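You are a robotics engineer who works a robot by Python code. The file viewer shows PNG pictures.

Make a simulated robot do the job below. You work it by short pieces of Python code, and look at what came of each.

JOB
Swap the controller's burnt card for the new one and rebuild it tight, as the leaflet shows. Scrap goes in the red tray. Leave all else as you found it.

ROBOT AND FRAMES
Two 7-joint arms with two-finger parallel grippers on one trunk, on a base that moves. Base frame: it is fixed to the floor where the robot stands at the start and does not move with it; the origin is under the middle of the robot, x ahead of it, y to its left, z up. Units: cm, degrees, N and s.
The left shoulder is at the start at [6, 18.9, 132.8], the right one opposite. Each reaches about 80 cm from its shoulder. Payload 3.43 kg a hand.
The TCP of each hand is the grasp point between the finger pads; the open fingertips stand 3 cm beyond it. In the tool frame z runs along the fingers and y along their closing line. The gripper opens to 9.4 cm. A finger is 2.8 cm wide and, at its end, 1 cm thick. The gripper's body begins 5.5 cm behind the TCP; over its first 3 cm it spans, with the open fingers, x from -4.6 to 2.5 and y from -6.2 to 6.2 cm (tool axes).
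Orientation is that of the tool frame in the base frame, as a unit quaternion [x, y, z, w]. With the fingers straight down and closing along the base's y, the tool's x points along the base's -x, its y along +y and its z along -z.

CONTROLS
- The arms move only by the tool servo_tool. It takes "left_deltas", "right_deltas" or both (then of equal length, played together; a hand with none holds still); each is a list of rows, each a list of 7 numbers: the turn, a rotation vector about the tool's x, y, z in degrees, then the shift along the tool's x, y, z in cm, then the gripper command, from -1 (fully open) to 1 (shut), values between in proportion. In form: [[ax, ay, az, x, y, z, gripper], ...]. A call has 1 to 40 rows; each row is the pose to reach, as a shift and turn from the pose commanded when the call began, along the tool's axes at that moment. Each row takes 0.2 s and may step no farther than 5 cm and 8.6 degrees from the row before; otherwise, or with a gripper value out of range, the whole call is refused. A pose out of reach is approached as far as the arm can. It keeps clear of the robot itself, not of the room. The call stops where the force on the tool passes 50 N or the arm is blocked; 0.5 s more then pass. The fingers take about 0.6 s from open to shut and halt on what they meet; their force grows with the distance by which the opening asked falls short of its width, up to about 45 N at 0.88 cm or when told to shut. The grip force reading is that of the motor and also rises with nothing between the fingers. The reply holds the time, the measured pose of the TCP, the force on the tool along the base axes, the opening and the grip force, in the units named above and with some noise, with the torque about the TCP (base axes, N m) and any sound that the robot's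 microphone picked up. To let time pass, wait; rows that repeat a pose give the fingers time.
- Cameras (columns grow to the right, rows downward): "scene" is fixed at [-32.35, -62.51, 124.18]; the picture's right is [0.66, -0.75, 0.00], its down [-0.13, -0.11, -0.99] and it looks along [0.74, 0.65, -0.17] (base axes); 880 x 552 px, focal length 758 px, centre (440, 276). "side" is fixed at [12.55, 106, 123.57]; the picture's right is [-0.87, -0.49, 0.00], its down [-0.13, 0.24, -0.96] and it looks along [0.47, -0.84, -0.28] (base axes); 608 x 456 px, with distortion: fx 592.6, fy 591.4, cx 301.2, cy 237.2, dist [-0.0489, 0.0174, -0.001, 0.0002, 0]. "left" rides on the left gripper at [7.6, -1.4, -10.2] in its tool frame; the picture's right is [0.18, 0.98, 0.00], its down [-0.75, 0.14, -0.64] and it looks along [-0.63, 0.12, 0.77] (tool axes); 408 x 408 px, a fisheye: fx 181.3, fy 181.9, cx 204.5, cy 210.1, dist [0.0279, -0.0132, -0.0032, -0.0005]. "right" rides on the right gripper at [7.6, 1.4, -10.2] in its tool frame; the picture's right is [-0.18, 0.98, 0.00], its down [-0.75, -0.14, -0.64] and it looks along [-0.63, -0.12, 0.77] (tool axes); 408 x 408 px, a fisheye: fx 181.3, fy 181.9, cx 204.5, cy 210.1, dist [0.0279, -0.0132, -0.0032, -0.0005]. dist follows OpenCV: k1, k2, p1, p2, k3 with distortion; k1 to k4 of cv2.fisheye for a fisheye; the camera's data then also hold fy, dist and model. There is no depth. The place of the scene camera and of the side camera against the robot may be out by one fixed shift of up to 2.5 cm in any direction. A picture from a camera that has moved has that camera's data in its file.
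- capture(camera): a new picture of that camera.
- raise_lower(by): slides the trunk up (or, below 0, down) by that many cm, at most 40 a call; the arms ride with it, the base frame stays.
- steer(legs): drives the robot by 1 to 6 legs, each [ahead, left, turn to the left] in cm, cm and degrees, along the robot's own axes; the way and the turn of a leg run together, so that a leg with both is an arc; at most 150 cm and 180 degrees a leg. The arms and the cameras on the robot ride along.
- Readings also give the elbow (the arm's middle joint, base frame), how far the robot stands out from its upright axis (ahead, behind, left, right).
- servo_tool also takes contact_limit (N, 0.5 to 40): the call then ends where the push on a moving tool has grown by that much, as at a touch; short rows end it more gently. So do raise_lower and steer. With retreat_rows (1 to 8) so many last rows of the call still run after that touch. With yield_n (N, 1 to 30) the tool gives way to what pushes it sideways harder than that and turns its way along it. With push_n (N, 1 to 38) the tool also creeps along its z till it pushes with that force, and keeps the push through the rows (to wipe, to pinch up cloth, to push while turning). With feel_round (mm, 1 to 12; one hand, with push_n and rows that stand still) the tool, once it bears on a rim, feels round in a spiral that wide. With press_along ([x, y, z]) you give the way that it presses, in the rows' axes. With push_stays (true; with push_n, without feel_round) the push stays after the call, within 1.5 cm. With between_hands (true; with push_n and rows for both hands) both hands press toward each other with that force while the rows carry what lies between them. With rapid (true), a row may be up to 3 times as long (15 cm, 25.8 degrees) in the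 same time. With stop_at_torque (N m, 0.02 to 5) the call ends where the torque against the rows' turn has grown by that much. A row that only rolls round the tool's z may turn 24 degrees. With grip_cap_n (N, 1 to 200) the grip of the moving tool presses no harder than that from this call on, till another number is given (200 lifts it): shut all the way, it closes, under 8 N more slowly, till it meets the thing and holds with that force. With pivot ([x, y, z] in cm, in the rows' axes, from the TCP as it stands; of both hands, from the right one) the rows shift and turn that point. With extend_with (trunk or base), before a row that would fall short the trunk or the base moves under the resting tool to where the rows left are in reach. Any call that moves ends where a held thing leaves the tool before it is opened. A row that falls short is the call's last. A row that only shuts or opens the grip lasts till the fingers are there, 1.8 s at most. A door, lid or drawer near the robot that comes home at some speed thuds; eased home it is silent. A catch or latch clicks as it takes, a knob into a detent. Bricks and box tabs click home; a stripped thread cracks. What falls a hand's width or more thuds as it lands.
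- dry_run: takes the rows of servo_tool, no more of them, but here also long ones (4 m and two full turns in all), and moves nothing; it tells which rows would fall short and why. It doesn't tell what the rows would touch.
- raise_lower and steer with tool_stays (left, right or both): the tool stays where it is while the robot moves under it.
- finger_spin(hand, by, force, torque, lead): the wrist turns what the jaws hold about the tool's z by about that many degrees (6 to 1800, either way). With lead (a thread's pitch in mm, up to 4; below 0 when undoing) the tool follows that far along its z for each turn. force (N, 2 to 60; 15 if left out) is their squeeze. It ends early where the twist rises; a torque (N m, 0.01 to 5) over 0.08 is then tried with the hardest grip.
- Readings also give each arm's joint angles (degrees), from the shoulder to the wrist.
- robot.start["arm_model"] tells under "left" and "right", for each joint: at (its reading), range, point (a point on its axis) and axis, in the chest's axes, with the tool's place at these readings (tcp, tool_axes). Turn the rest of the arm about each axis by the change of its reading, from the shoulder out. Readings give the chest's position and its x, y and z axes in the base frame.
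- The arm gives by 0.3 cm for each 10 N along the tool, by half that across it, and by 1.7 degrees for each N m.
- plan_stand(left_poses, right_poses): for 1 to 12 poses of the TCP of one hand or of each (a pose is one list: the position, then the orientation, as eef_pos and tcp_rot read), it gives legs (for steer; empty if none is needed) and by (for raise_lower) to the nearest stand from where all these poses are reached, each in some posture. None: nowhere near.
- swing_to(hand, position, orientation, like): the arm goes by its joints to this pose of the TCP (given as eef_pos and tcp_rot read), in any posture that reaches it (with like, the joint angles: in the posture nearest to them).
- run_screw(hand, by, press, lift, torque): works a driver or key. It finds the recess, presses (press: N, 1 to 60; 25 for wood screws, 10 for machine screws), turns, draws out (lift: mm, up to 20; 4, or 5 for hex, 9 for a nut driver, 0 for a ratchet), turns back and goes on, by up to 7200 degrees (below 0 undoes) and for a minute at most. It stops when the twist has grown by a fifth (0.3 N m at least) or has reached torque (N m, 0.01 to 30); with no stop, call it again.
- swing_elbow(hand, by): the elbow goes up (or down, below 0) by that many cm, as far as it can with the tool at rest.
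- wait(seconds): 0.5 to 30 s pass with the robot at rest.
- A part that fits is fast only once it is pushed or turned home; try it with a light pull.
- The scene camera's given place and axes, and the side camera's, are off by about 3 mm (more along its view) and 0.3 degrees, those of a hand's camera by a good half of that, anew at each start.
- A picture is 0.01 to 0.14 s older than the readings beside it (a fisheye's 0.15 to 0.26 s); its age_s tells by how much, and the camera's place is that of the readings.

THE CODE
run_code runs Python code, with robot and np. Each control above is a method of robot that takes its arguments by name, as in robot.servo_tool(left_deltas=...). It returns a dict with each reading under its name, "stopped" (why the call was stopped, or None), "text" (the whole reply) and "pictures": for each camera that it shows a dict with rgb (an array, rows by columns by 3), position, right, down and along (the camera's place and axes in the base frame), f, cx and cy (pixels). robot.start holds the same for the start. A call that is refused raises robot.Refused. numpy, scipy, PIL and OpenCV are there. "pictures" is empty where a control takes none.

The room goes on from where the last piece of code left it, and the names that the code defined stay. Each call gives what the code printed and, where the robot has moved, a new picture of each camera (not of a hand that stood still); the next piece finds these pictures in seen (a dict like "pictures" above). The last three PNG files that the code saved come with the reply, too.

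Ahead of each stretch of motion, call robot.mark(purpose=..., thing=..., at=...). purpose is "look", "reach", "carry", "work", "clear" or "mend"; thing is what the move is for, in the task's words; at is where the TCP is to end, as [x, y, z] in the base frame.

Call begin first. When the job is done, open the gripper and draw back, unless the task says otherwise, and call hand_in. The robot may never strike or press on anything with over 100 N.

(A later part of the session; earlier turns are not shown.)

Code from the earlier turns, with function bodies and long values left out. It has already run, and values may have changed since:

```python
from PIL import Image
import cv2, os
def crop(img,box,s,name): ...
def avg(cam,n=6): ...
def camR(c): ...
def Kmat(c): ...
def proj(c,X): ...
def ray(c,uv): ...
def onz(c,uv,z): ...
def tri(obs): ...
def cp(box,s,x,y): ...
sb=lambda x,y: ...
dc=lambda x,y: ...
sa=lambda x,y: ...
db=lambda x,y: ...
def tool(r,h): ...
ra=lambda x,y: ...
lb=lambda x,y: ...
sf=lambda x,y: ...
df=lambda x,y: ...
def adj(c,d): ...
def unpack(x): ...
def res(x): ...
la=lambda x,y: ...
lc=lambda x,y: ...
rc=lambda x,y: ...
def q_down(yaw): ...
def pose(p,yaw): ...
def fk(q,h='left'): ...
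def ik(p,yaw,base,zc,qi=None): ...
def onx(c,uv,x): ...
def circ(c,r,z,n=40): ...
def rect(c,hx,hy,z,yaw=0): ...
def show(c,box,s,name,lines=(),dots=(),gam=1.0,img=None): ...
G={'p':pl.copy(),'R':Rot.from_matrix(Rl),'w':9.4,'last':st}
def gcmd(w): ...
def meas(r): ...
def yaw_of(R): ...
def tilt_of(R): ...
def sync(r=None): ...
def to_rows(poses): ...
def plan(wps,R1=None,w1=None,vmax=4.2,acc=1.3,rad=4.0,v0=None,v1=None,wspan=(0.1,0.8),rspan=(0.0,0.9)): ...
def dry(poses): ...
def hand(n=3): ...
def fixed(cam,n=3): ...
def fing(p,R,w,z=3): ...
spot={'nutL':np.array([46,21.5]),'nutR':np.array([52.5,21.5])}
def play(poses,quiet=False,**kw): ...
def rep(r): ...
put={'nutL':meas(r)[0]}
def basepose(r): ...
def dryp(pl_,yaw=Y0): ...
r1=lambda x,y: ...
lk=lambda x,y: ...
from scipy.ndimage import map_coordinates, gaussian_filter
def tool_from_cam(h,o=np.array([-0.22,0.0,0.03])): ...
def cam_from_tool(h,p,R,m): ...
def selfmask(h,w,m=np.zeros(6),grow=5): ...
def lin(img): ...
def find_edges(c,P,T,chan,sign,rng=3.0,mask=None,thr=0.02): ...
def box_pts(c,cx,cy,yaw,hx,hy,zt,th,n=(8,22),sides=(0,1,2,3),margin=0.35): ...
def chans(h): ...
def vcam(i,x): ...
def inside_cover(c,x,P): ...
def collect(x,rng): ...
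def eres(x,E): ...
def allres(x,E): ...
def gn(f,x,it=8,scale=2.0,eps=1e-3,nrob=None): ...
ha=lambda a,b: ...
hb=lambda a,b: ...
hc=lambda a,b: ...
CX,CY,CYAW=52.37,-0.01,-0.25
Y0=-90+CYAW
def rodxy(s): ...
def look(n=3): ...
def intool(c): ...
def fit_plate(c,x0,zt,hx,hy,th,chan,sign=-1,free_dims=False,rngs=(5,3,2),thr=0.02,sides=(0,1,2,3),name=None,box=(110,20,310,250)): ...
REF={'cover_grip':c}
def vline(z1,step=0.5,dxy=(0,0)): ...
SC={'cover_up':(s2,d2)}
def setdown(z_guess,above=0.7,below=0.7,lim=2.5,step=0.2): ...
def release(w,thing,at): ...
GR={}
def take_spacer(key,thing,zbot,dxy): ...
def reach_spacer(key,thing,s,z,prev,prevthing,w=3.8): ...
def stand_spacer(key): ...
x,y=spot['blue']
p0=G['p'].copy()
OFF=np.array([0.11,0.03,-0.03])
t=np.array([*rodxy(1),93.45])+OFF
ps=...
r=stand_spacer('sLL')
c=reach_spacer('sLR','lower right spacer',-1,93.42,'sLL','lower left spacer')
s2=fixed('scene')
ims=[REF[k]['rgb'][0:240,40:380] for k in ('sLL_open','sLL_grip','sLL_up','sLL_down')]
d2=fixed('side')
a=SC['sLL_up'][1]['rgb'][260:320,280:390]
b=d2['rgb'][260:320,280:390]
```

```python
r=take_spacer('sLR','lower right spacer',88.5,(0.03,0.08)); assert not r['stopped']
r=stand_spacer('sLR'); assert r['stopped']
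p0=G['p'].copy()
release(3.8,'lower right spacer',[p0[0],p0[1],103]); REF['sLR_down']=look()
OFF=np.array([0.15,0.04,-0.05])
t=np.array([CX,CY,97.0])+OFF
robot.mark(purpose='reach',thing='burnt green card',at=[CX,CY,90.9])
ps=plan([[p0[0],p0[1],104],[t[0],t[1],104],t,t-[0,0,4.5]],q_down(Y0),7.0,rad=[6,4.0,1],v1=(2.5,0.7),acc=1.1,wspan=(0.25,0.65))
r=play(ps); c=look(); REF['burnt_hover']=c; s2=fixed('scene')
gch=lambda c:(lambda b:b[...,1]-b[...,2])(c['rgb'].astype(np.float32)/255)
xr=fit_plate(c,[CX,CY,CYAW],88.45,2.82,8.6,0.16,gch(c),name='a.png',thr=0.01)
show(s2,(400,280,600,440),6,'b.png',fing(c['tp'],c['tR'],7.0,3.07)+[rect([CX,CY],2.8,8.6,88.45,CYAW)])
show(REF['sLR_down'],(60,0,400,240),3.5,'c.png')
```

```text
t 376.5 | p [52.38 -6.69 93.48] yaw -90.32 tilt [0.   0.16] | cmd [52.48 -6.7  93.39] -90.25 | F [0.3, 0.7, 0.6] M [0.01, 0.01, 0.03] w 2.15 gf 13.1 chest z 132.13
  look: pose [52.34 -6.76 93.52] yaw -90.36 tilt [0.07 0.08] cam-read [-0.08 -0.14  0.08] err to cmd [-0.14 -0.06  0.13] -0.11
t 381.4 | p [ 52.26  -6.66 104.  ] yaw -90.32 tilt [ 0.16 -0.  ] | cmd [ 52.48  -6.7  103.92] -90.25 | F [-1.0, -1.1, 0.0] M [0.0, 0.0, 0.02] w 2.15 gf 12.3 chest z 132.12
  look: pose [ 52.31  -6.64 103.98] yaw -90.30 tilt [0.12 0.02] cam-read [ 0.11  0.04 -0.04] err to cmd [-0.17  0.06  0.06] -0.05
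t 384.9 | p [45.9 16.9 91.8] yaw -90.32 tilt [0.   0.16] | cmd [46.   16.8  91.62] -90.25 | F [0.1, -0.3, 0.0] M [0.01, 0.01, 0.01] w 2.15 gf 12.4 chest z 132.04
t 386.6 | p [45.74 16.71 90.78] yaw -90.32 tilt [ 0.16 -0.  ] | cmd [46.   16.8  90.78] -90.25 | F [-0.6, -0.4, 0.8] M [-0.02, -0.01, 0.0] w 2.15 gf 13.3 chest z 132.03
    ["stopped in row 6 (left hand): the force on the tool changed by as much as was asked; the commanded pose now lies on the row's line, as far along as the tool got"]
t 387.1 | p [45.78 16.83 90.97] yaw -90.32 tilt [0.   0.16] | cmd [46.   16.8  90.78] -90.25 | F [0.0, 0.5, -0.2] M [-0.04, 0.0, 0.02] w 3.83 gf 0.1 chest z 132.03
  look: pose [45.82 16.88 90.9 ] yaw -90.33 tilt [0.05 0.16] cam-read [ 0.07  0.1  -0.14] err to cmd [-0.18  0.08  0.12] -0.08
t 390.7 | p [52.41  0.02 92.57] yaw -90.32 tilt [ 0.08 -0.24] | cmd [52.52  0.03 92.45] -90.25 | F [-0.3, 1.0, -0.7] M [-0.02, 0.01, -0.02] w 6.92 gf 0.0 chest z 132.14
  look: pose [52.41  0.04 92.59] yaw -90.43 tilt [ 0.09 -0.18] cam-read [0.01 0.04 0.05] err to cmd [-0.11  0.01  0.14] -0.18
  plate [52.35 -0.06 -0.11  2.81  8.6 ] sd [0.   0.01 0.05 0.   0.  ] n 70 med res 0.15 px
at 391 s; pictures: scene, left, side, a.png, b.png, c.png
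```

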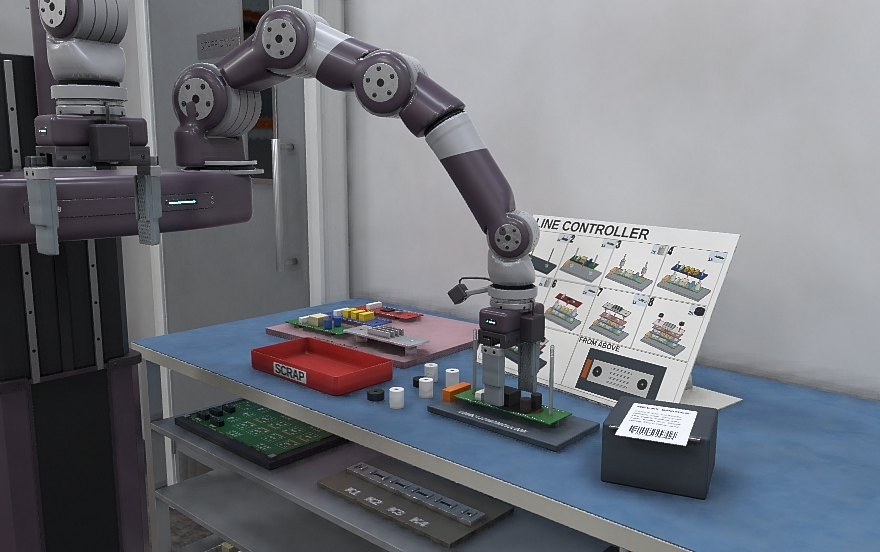

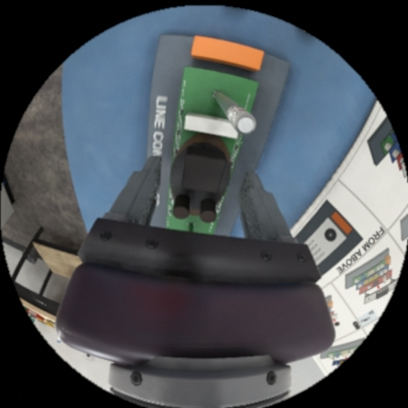

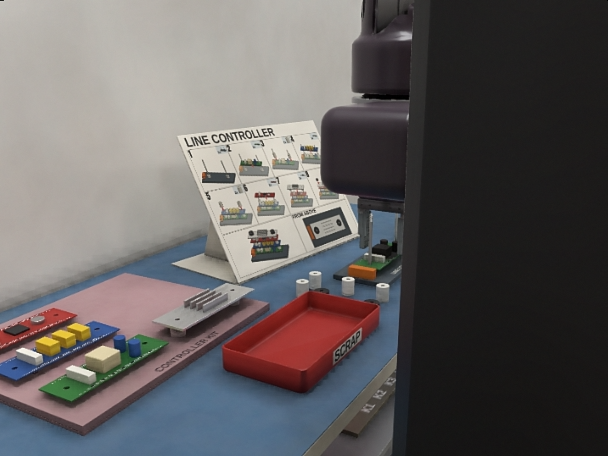

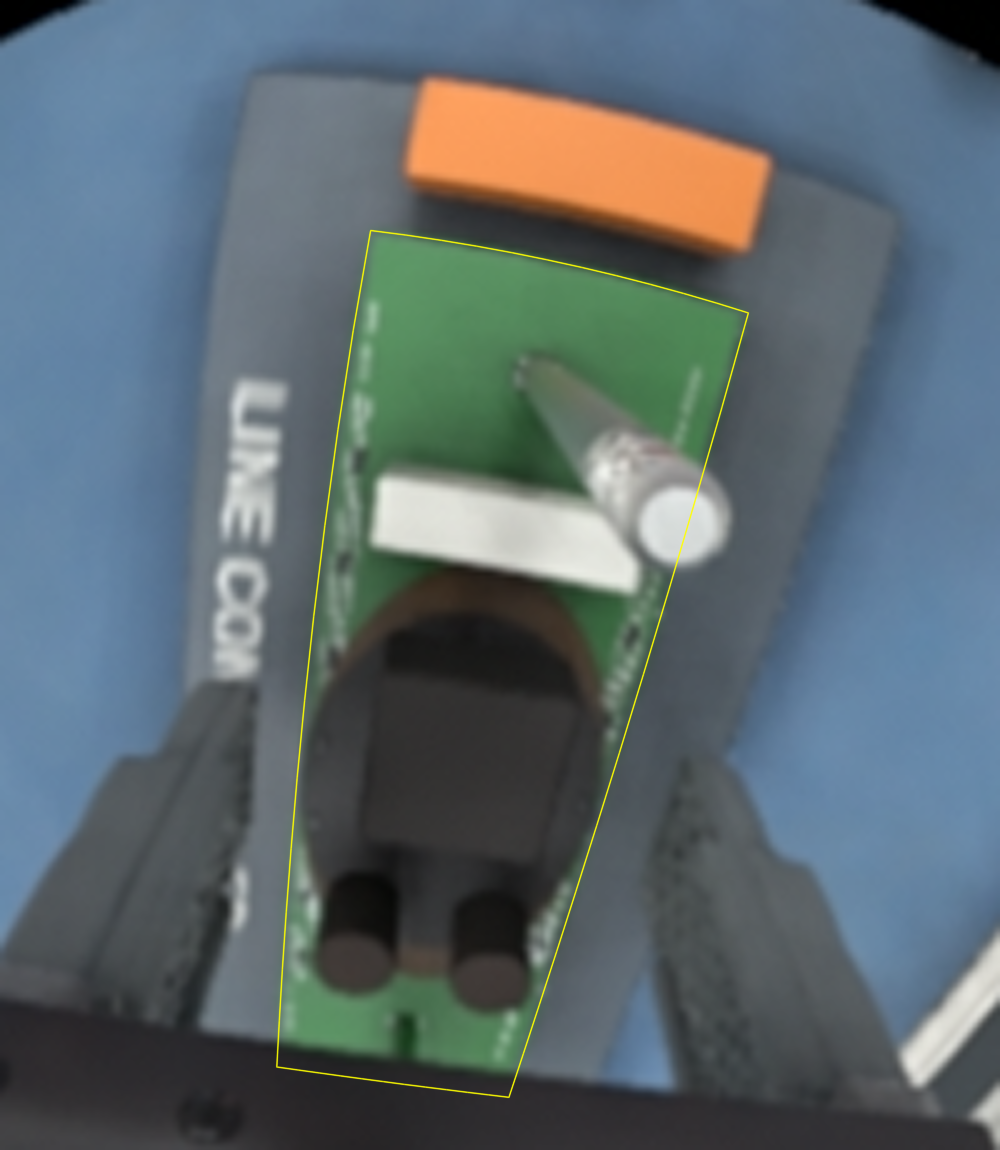

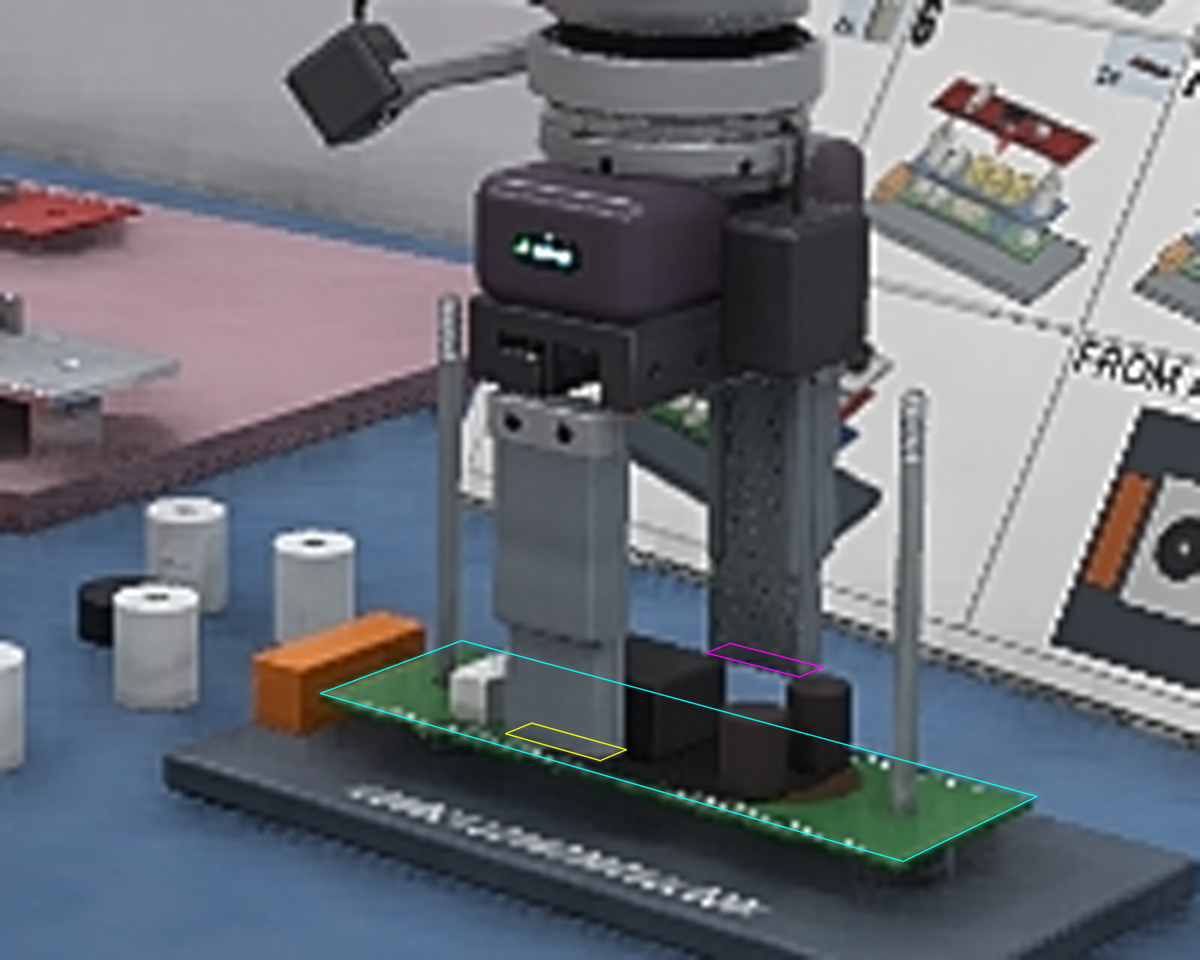

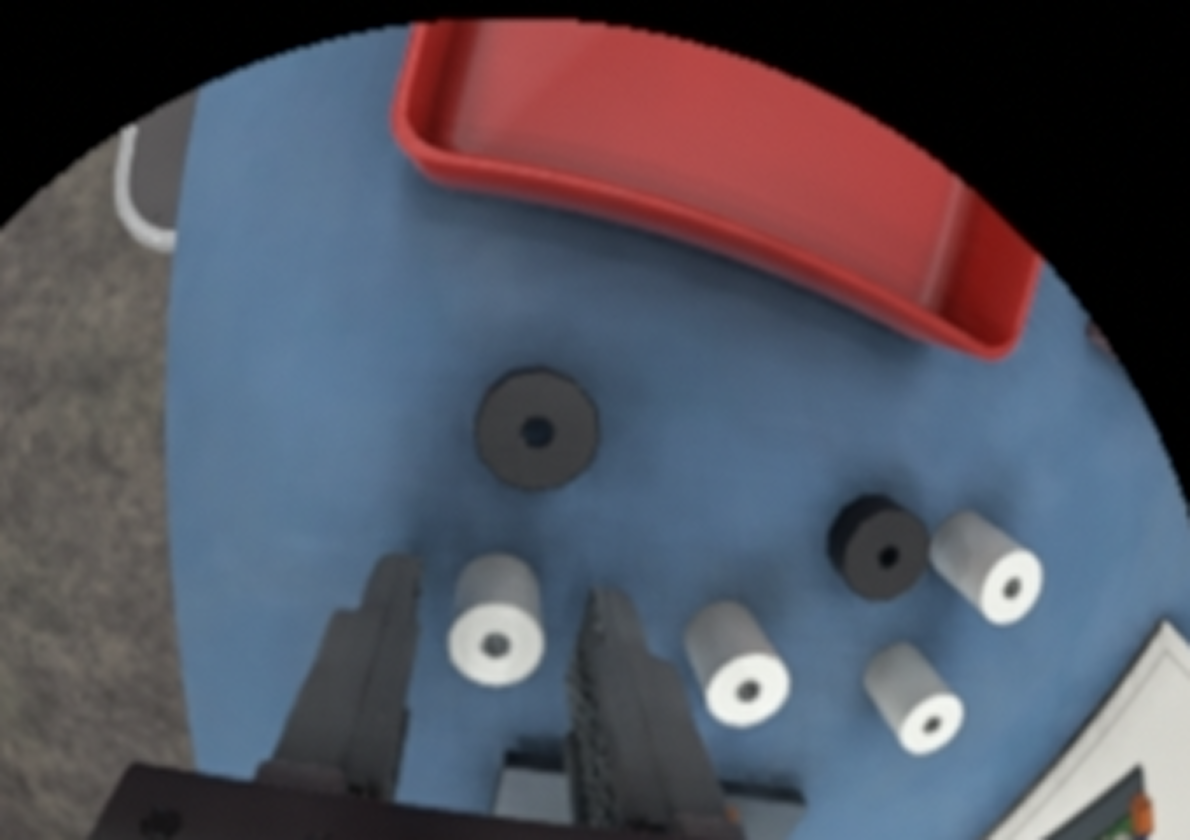

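```python
hd_=lambda a,b:cp((110,20),5,a,b)
for k,uv in (('burnt_hover',(678,525)),('blue_open',(635,467)),('red_open',(602,419)),('cover_grip',(572,393))):
    print(k,[onz(REF[k],hd_(*uv),z)[:2] for z in (98.3,98.45)])
t=G['p'].copy(); t[2]=90.93; t[0]-=0.04; t[1]-=0.04
r=play(plan([t],None,7.0,vmax=0.7))
robot.mark(purpose='carry',thing='burnt green card',at=[48.7,38.3,89.5])
r=play([(G['p'],G['R'],0.0)],grip_cap_n=14)
c=look(); REF['burnt_grip']=c; GR['burnt']=c['tp'][2]-88.45
assert 5.3<r['left_grip_width']<5.8
r=play(vline(101.6,0.5),contact_limit=9)
c=look(); REF['burnt_up']=c; s2=fixed('scene'); d2=fixed('side'); SC['burnt_up']=(s2,d2)
xr=fit_plate(c,[CX,CY,CYAW],c['tp'][2]-GR['burnt'],2.82,8.6,0.16,gch(c),thr=0.01)
show(c,(150,20,290,150),8,'a.png',dots=[[*rodxy(1),98.4]])
show(s2,(420,290,600,440),7,'b.png')
```

```text
burnt_hover [array([52.39,  6.77]), array([52.35,  6.8 ])]
blue_open [array([52.44,  6.74]), array([52.4 ,  6.76])]
red_open [array([52.36,  6.72]), array([52.34,  6.74])]
cover_grip [array([52.32,  6.72]), array([52.3 ,  6.73])]
t 391.6 | p [52.23 -0.09 91.13] yaw -90.32 tilt [ 0.08 -0.08] | cmd [52.48 -0.01 90.93] -90.25 | F [0.5, 0.2, 0.6] M [0.01, 0.04, 0.0] w 6.92 gf 0.1 chest z 132.14
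t 393.4 | p [52.24 -0.14 91.16] yaw -90.49 tilt [ 0.24 -0.24] | cmd [52.48 -0.01 90.93] -90.25 | F [-1.1, 0.1, 0.2] M [-0.1, -0.03, -0.03] w 5.56 gf 13.4 chest z 132.14
  look: pose [52.27 -0.1  91.19] yaw -90.48 tilt [ 0.17 -0.21] cam-read [0.05 0.08 0.07] err to cmd [-0.21 -0.09  0.26] -0.23
t 398.2 | p [ 52.42  -0.16 101.79] yaw -90.32 tilt [ 0.08 -0.08] | cmd [ 52.48  -0.01 101.6 ] -90.25 | F [0.7, -0.1, -1.5] M [0.02, 0.01, 0.0] w 5.53 gf 13.5 chest z 132.14
  look: pose [ 52.39  -0.12 101.71] yaw -90.39 tilt [ 0.17 -0.09] cam-read [-0.05  0.09 -0.17] err to cmd [-0.09 -0.11  0.11] -0.14
  plate [52.41 -0.12 -0.08  2.8   8.6 ] sd [0.01 0.01 0.06 0.   0.  ] n 47 med res 0.11 px
at 398 s; pictures: scene, left, side, a.png, b.png
```

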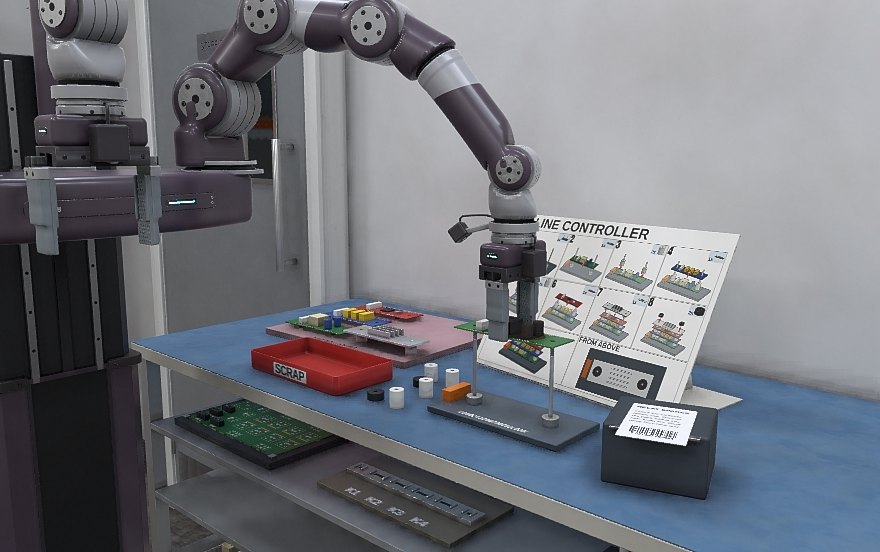

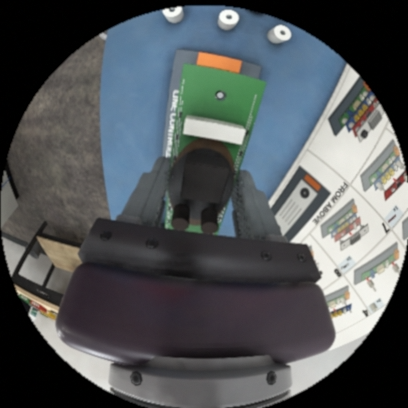

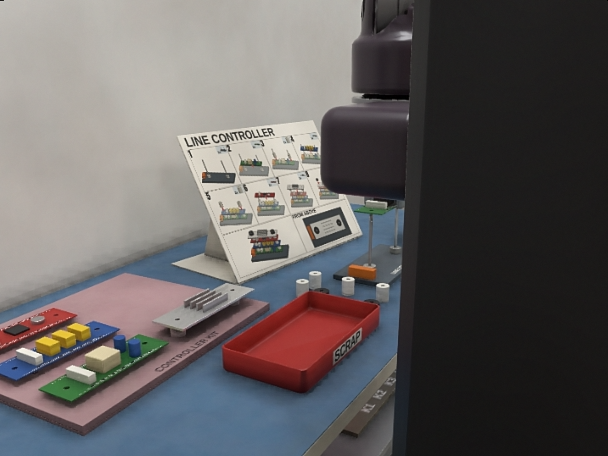

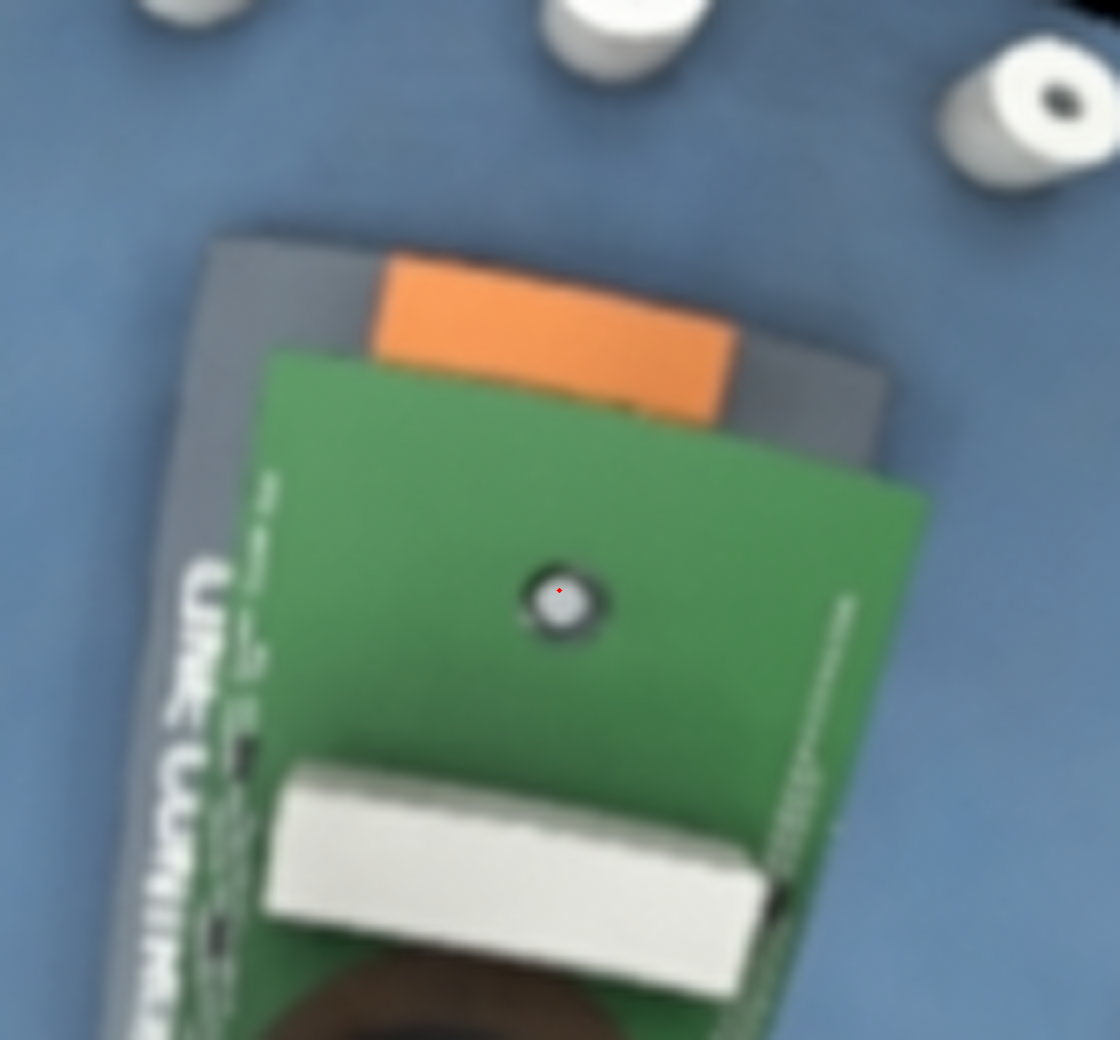

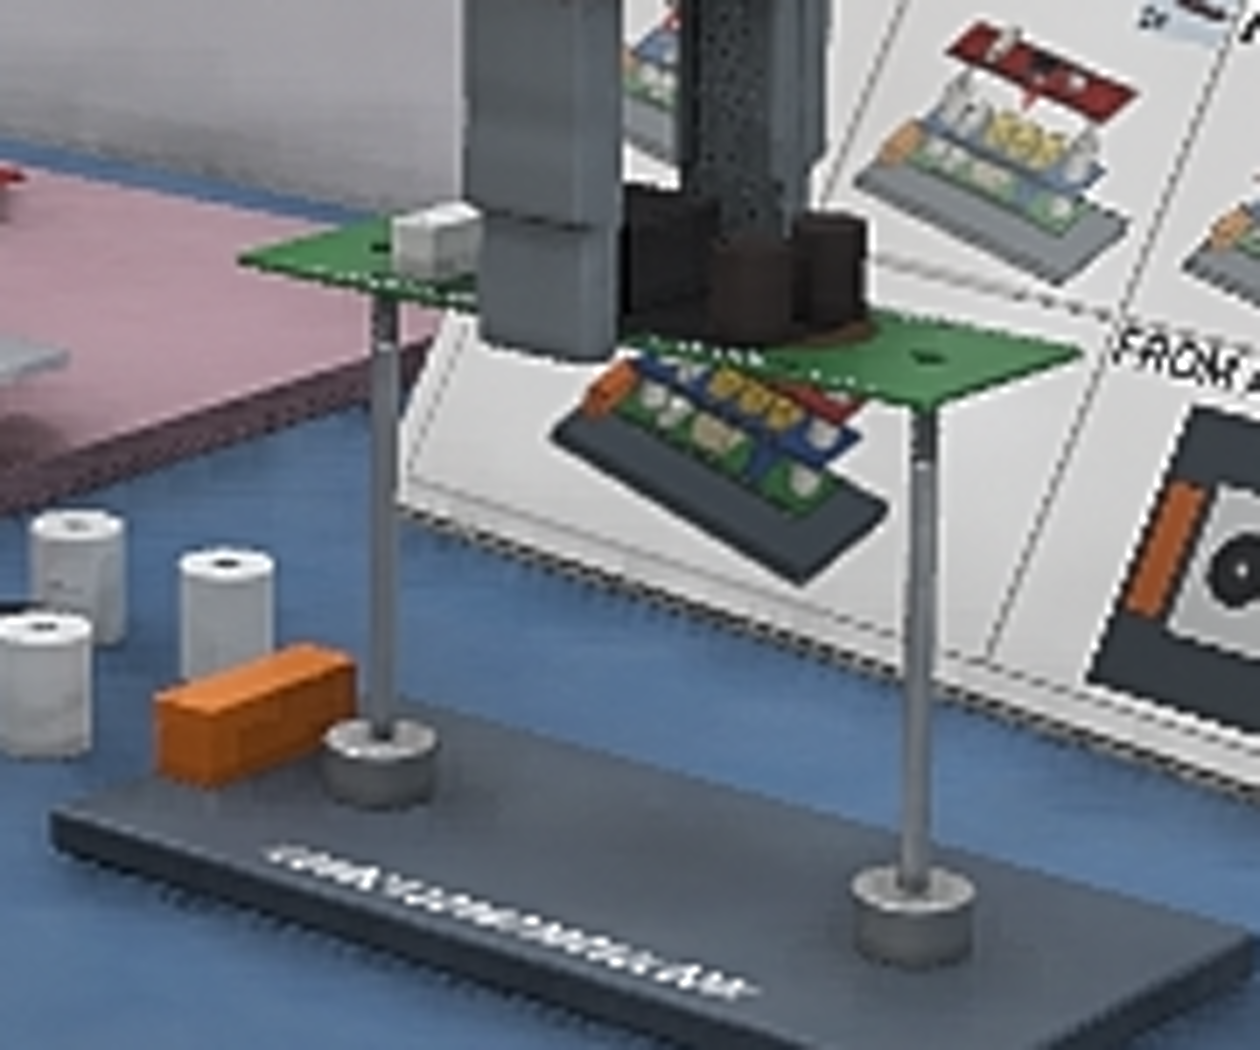

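```python
cb=REF['blue_down']
xn=fit_plate(cb,[66.5,59.2,1.0],88.1,2.81,8.6,0.16,gch(cb),name='c.png',box=(30,30,200,250),thr=0.01,rngs=(7,4,2))
x,y=48.9,38.3; p0=G['p'].copy()
ps=plan([[p0[0],p0[1],103.8],[52,20,103.5],[x,y,95.5],[x,y,90.1]],None,0.0,rad=[1.8,5,3.5],vmax=3.8,acc=1.0,v1=(2.0,0.6))
rr=dry(ps); assert 'every row' in rr['text']
r=play(ps)
r=setdown(89.2,below=0.5)
c=look(); d2=fixed('side')
show(c,(60,10,360,260),4,'a.png'); show(d2,(200,270,400,400),6,'b.png')
```

```text
plate [66.5  59.07  1.87  2.82  8.6 ] sd [0.01 0.01 0.11 0.01 0.  ] n 42 med res 0.18 px
every row is in reach
t 403.1 | p [48.77 38.3  90.23] yaw -90.32 tilt [ 0.08 -0.08] | cmd [48.9 38.3 90.1] -90.25 | F [0.1, 0.4, -0.1] M [0.01, 0.01, 0.01] w 5.53 gf 13.3 chest z 131.73
t 404.7 | p [48.84 38.29 89.41] yaw -90.49 tilt [ 0.08 -0.08] | cmd [48.9  38.3  89.41] -90.25 | F [0.6, 0.4, -1.9] M [0.02, 0.0, -0.03] w 5.53 gf 13.0 chest z 131.73
    ["stopped in row 5 (left hand): the force on the tool changed by as much as was asked; the commanded pose now lies on the row's line, as far along as the tool got"]
  look: pose [48.83 38.34 89.4 ] yaw -90.50 tilt [ 0.11 -0.13] cam-read [-0.02  0.11 -0.01] err to cmd [-0.07  0.04 -0.01] -0.25
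at 405 s; pictures: scene, left, side, c.png, a.png, b.png
```

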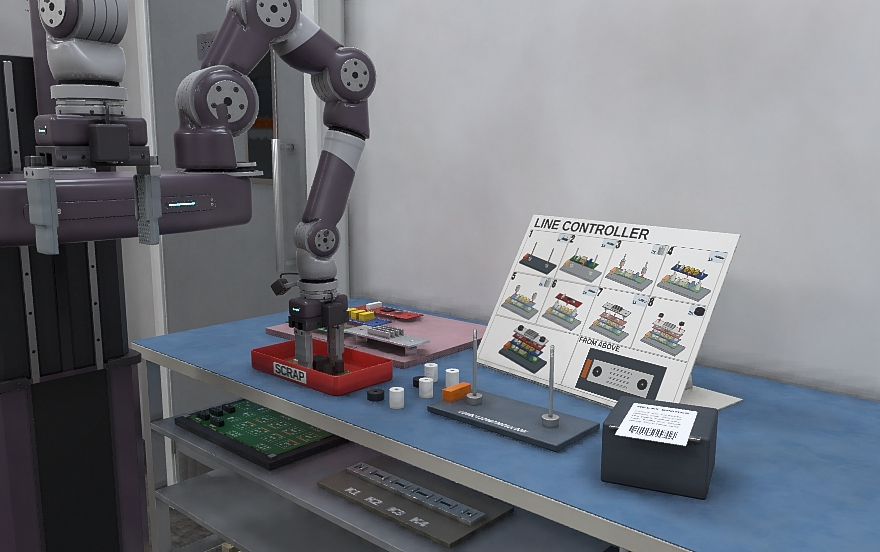

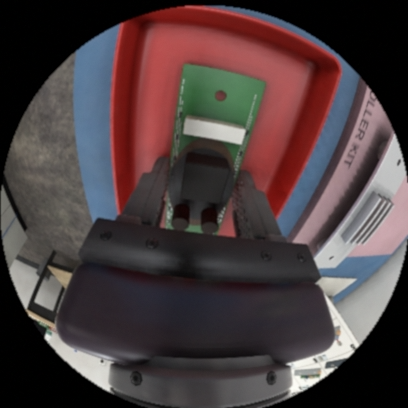

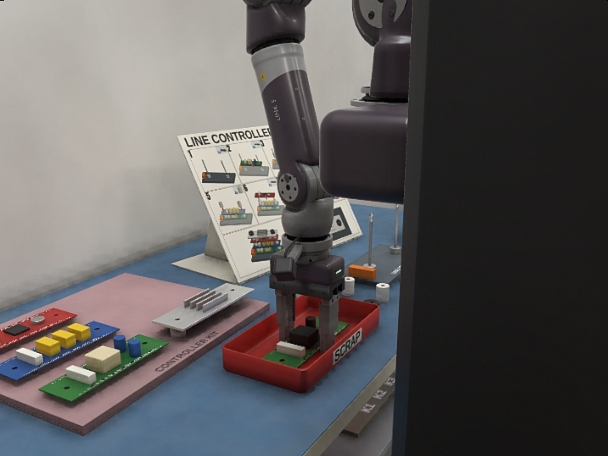

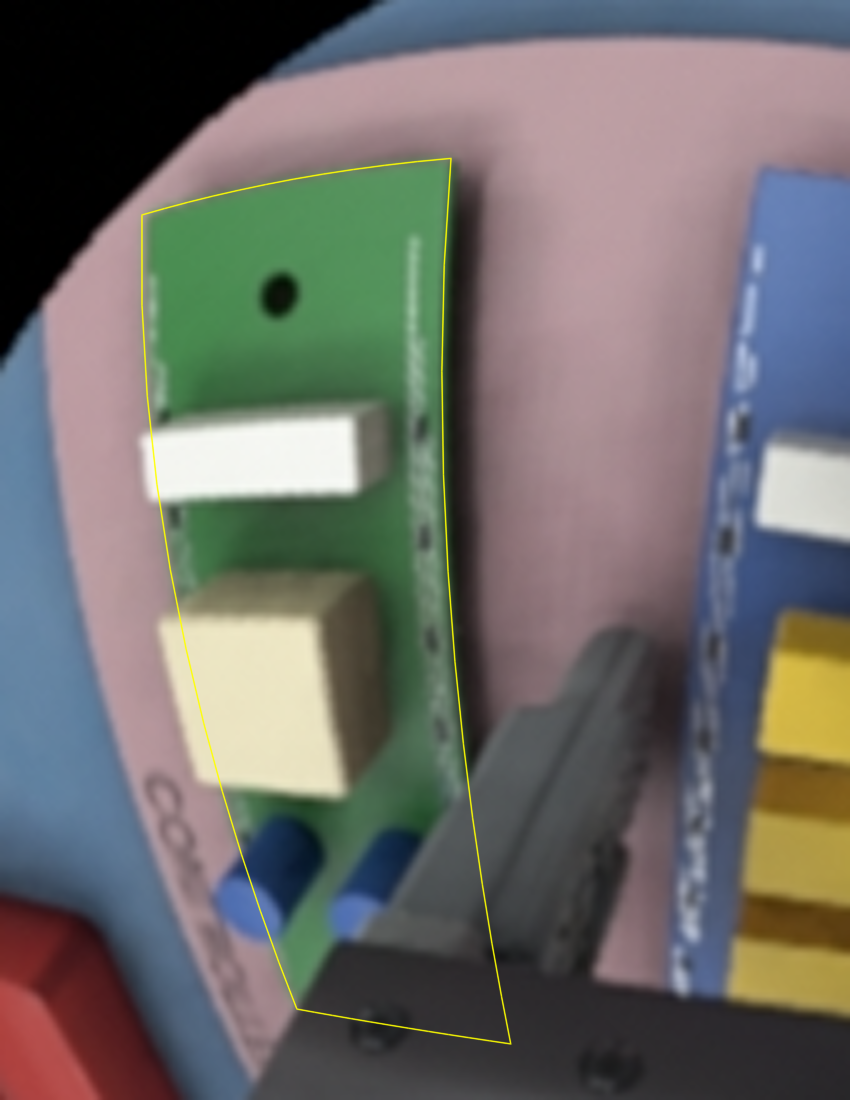

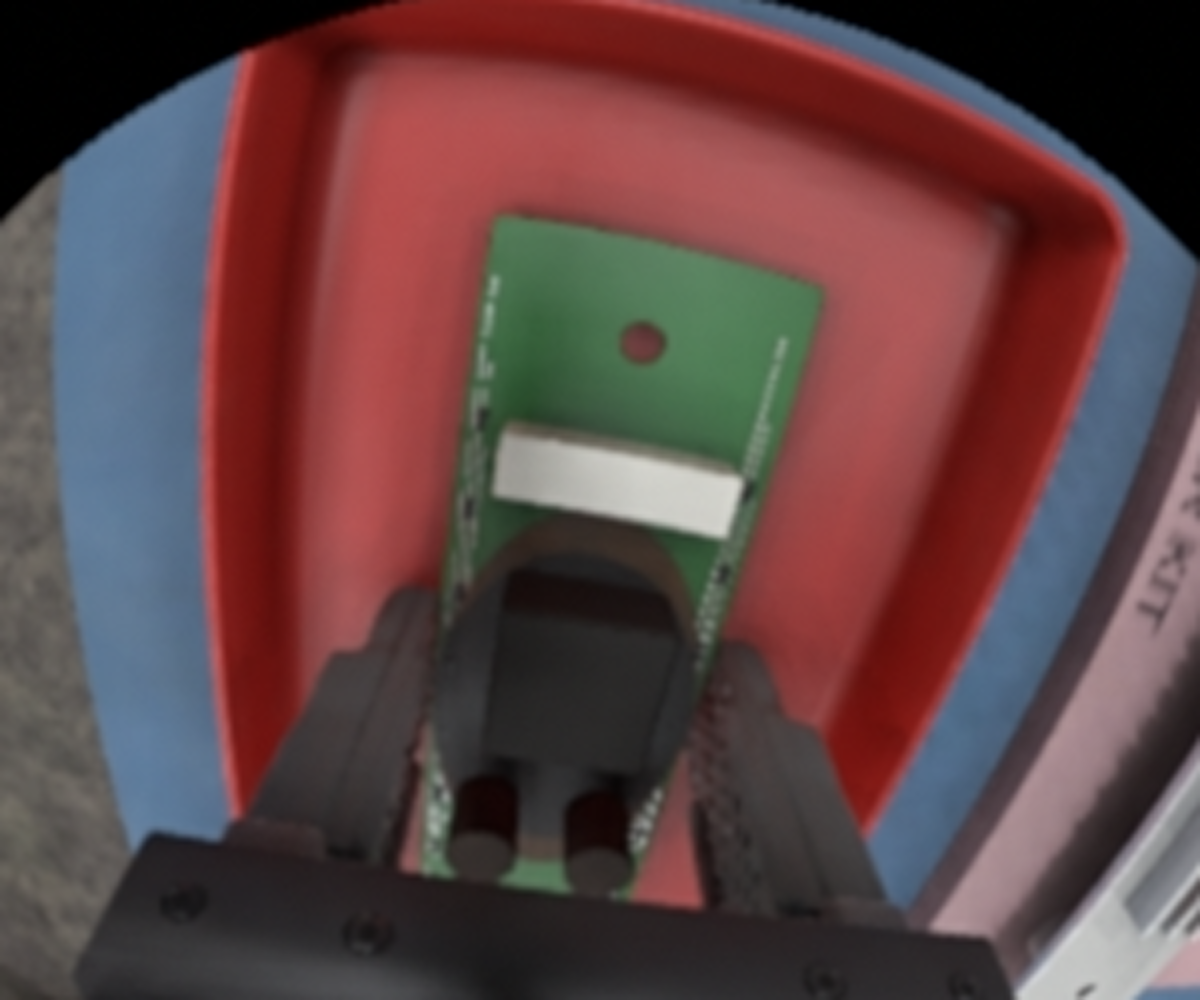

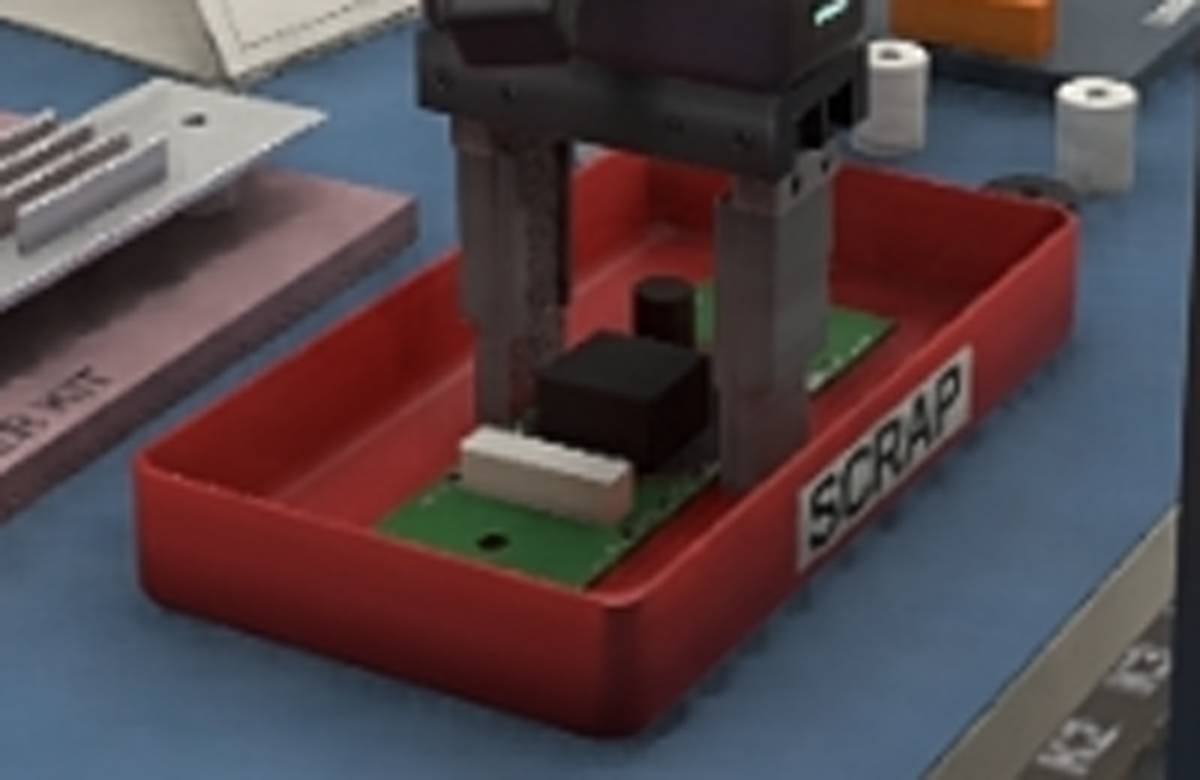

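```python
p0=G['p'].copy()
release(7.0,'burnt green card',[p0[0],p0[1],96])
t=np.array([66.5,59.1,90.62])+[0.08,0.05,0]
robot.mark(purpose='reach',thing='new card',at=list(map(float,t)))
ps=plan([[p0[0],p0[1],96.5],[t[0],t[1],97],t],q_down(-90+1.6),7.2,rad=[2.5,3.5],v1=(2.5,0.6),acc=1.1,rspan=(0.2,0.7))
rr=dry(ps); assert 'every row' in rr['text']
r=play(ps); c=look(); REF['new_open']=c; d2=fixed('side')
xn=fit_plate(c,[66.5,59.1,1.6],88.15,2.81,8.6,0.16,gch(c),name='a.png',thr=0.01,free_dims=False)
show(d2,(20,300,320,420),4,'b.png')
```

```text
t 405.1 | p [48.88 38.3  89.53] yaw -90.49 tilt [-0.   -0.16] | cmd [48.9  38.3  89.41] -90.25 | F [-0.6, 0.4, -0.4] M [0.03, -0.03, 0.02] w 6.95 gf 0.2 chest z 131.73
every row is in reach
t 409.8 | p [66.48 59.07 90.8 ] yaw -88.38 tilt [ 0.25 -0.4 ] | cmd [66.58 59.15 90.62] -88.40 | F [-0.4, 0.1, 0.2] M [-0.02, -0.01, -0.01] w 7.18 gf 0.1 chest z 131.96
  look: pose [66.52 59.1  90.7 ] yaw -88.48 tilt [ 0.2  -0.31] cam-read [ 0.08  0.07 -0.21] err to cmd [-0.06 -0.05  0.08] -0.08
  plate [66.45 59.16  1.72  2.82  8.6 ] sd [0.   0.01 0.06 0.   0.  ] n 69 med res 0.21 px
at 410 s; pictures: scene, left, side, a.png, b.png
```

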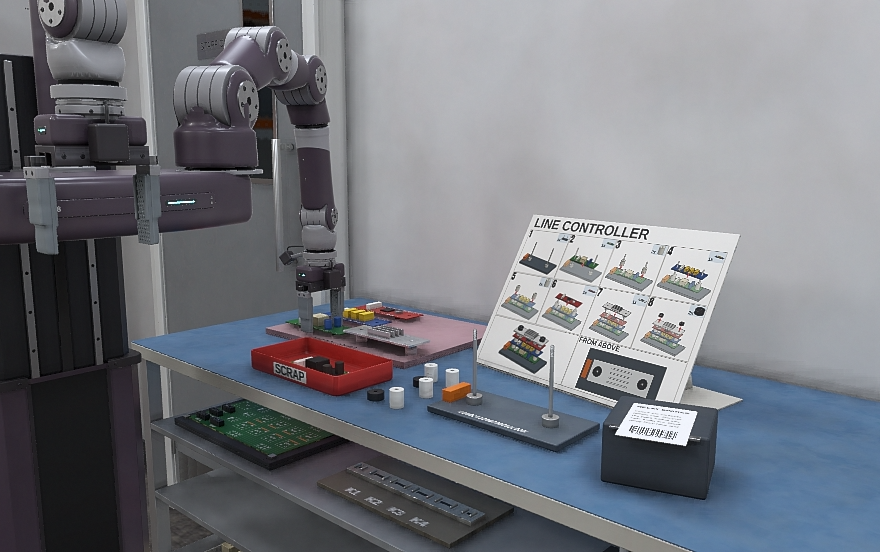

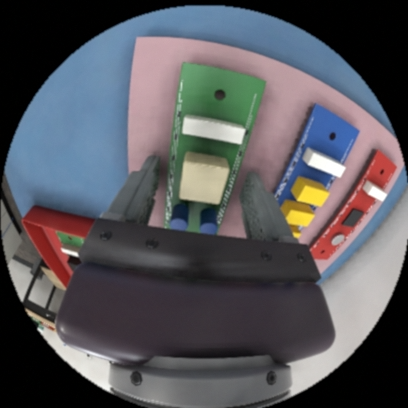

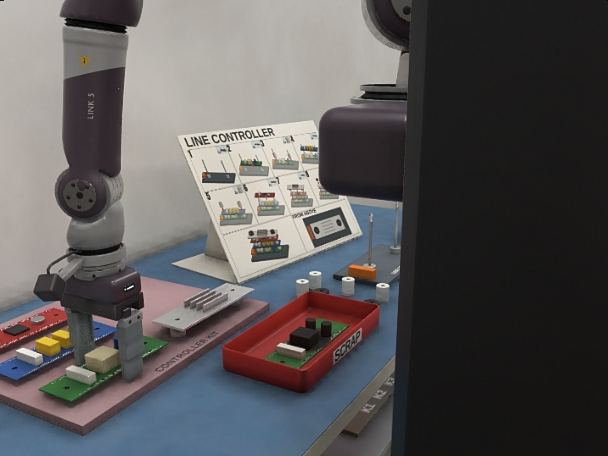

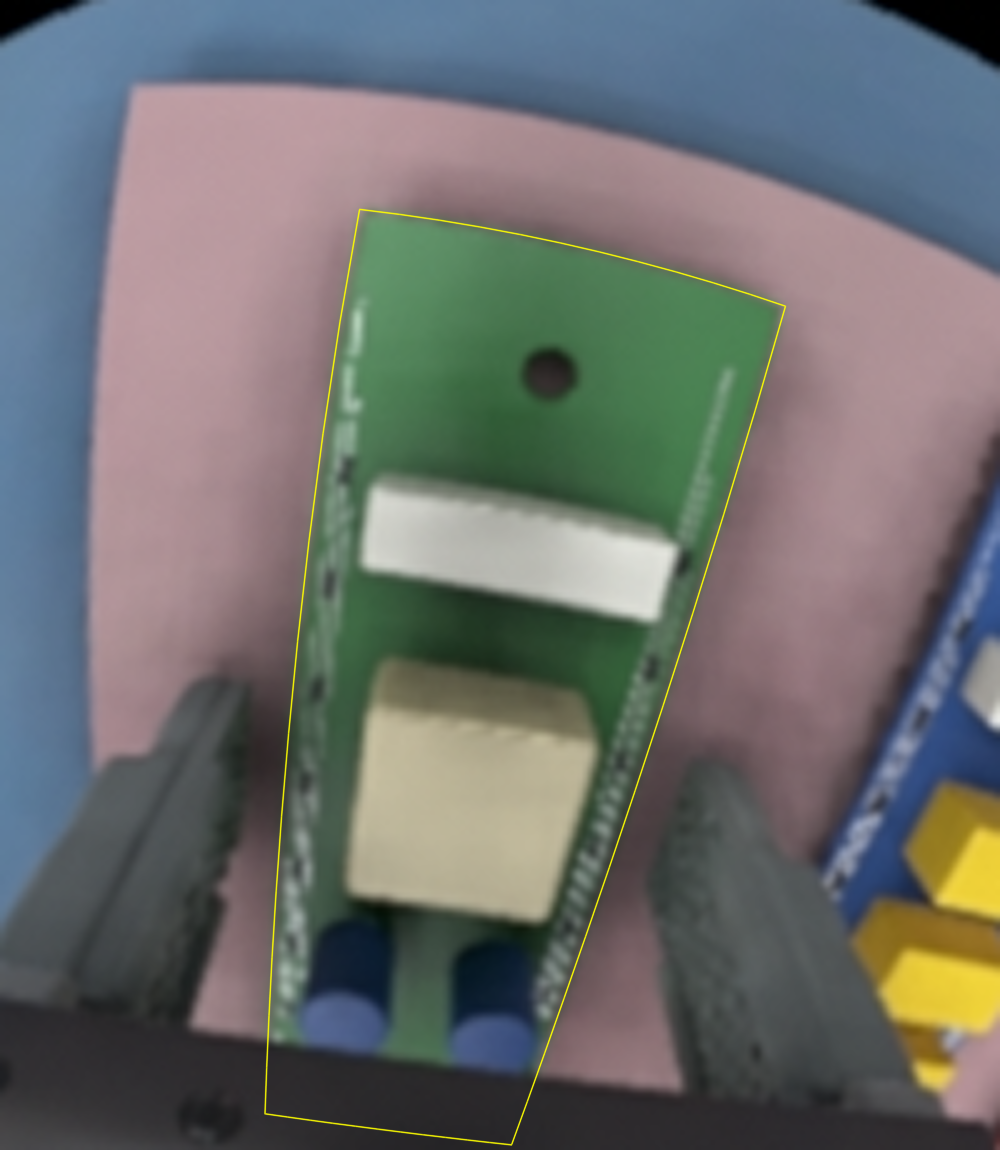

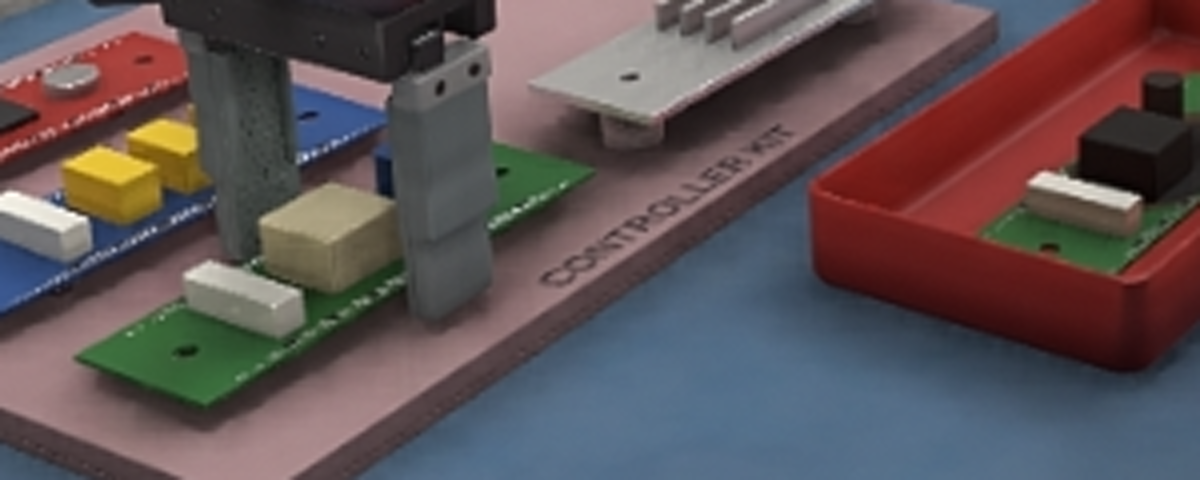

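```python
def fit_circle(c,xy0,z,rad,chan,sign,rngs=(3,2,1.5),thr=0.01,mask=None,arc=(0,360),fixr=0.2):
    x=np.r_[xy0,rad].astype(float); a=np.radians(np.linspace(arc[0],arc[1],36,endpoint=False))
    N=np.c_[np.cos(a),np.sin(a),0*a]; T=np.c_[-np.sin(a),np.cos(a),0*a]
    PP=lambda v:np.array([v[0],v[1],z])+v[2]*N
    for rng in rngs:
        e=find_edges(c,PP(x),(N,T),chan,sign,rng,mask,thr)
        if len(e)<8: print('  circle: few edges',len(e)); return x
        idx=[k[0] for k in e]; U=np.array([k[1] for k in e]); Nn=np.array([k[2] for k in e])
        f=lambda v:np.r_[((proj(c,PP(v)[idx])-U)*Nn).sum(1)/0.3,(v[2]-rad)/fixr]
        x,sd=gn(f,x,8,scale=1.5,nrob=len(idx))
    return x
def card_chan(c,col):
    b=c['rgb'].astype(np.float32)/255
    return {'green':b[...,1]-(b[...,0]+b[...,2])/2,'blue':b[...,2]-(b[...,0]+b[...,1])/2,'red':b[...,0]-(b[...,1]+b[...,2])/2,'cover':b.min(2)}[col]
def hole_of(c,col,z):
    g=c['tp']+c['tR'].apply([6.8,0,0]); return fit_circle(c,g[:2],z,0.37,card_chan(c,col),1)
def tip_of(c,xy0,z=98.4):
    b=c['rgb'].astype(np.float32).min(2)/255
    u,v=proj(c,[*xy0,z])[0]; yy,xx=np.mgrid[:408,:408]
    sm=gaussian_filter(b,1.5); m=np.hypot(xx-u,yy-v)<4.5; j=np.argmax(sm*m); 
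    g=onz(c,(xx.ravel()[j],yy.ravel()[j]),z)
    return fit_circle(c,g[:2],z,0.19,b,-1,rngs=(1.5,1.2),fixr=0.03)
for k,col,h in (('red_up','red',2.49),('blue_up','blue',GR['blue']),('burnt_up','green',GR['burnt'])):
    cc=REF[k]; ho=hole_of(cc,col,cc['tp'][2]-h); print(k,'hole',ho,'tip',tip_of(cc,ho[:2]))
robot.mark(purpose='carry',thing='new card',at=[CX,CY,91.0])
r=play([(G['p']+[-0.05,0.02,0],G['R'],0.0)],grip_cap_n=14); assert 5.3<r['left_grip_width']<5.8
c=look(); REF['new_grip']=c; GR['new']=c['tp'][2]-88.15
ho=hole_of(c,'green',88.15); xn=fit_plate(c,[66.5,59.1,1.6],88.15,2.81,8.6,0.16,gch(c),thr=0.01)
hin=c['tR'].inv().apply(np.r_[ho[:2],88.15]-c['tp']); print('hole in tool',hin,'card yaw in tool',xn[2]-(yaw_of(c['tR'])+90))
RODL=np.array([52.37,6.75])
def card_target(hin,z,yaw):
    R=q_down(yaw); v=R.apply(hin); return np.array([RODL[0]-v[0],RODL[1]-v[1],z]),R
t,R=card_target(hin,99.1+GR['new'],-90.25); t=t+[0.14,0.04,-0.1]; p0=G['p'].copy()
ps=plan([[p0[0],p0[1],98.5],[60,25,104.2],[t[0],t[1],104.2],t],R,0.0,rad=[3.5,8,2.0],vmax=4.0,acc=1.0,v0=(1.0,0.6),v1=(2.5,0.45),rspan=(0.2,0.7))
r=play(ps)
c=look(); REF['new_hover']=c
ho=hole_of(c,'green',c['tp'][2]-GR['new']); tp=tip_of(c,ho[:2]); print('hole',ho,'tip',tp)
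xn=fit_plate(c,[CX,CY,CYAW],c['tp'][2]-GR['new'],2.81,8.6,0.16,gch(c),thr=0.01)
show(c,(180,55,260,135),12,'a.png',[circ(ho,ho[2],c['tp'][2]-GR['new']),circ(tp,tp[2],98.4)])
s2=fixed('scene'); show(s2,(440,290,590,400),8,'b.png')
```

```text
red_up hole [52.39  6.82  0.34] tip [52.3   6.75  0.17]
blue_up hole [52.31  6.84  0.34] tip [52.35  6.74  0.2 ]
burnt_up hole [52.43  6.7   0.34] tip [52.44  6.69  0.2 ]
t 411.6 | p [66.49 59.07 90.77] yaw -88.54 tilt [ 0.24 -0.08] | cmd [66.53 59.17 90.62] -88.40 | F [-0.2, 0.5, -0.3] M [-0.07, -0.03, 0.0] w 5.55 gf 12.8 chest z 131.96
  look: pose [66.48 59.05 90.75] yaw -88.56 tilt [ 0.31 -0.1 ] cam-read [-0.02 -0.04 -0.03] err to cmd [-0.05 -0.12  0.13] -0.16
  plate [66.51 59.14  1.79  2.83  8.6 ] sd [0.01 0.01 0.07 0.   0.  ] n 48 med res 0.13 px
hole in tool [ 6.89 -0.01  2.59] card yaw in tool 0.3555334737520439
t 418.1 | p [ 52.24  -0.15 101.79] yaw -90.32 tilt [ 0.24 -0.24] | cmd [ 52.49  -0.1  101.6 ] -90.25 | F [0.5, 0.5, -0.3] M [0.02, 0.02, 0.02] w 5.55 gf 13.0 chest z 132.05
  look: pose [ 52.23  -0.1  101.86] yaw -90.30 tilt [ 0.22 -0.17] cam-read [-0.02  0.1   0.15] err to cmd [-0.26 -0.    0.26] -0.05
hole [52.24  6.78  0.34] tip [52.06  6.66  0.11]
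  plate [52.25 -0.03  0.04  2.81  8.6 ] sd [0.01 0.01 0.06 0.   0.  ] n 47 med res 0.11 px
at 418 s; pictures: scene, left, side, a.png, b.png
```

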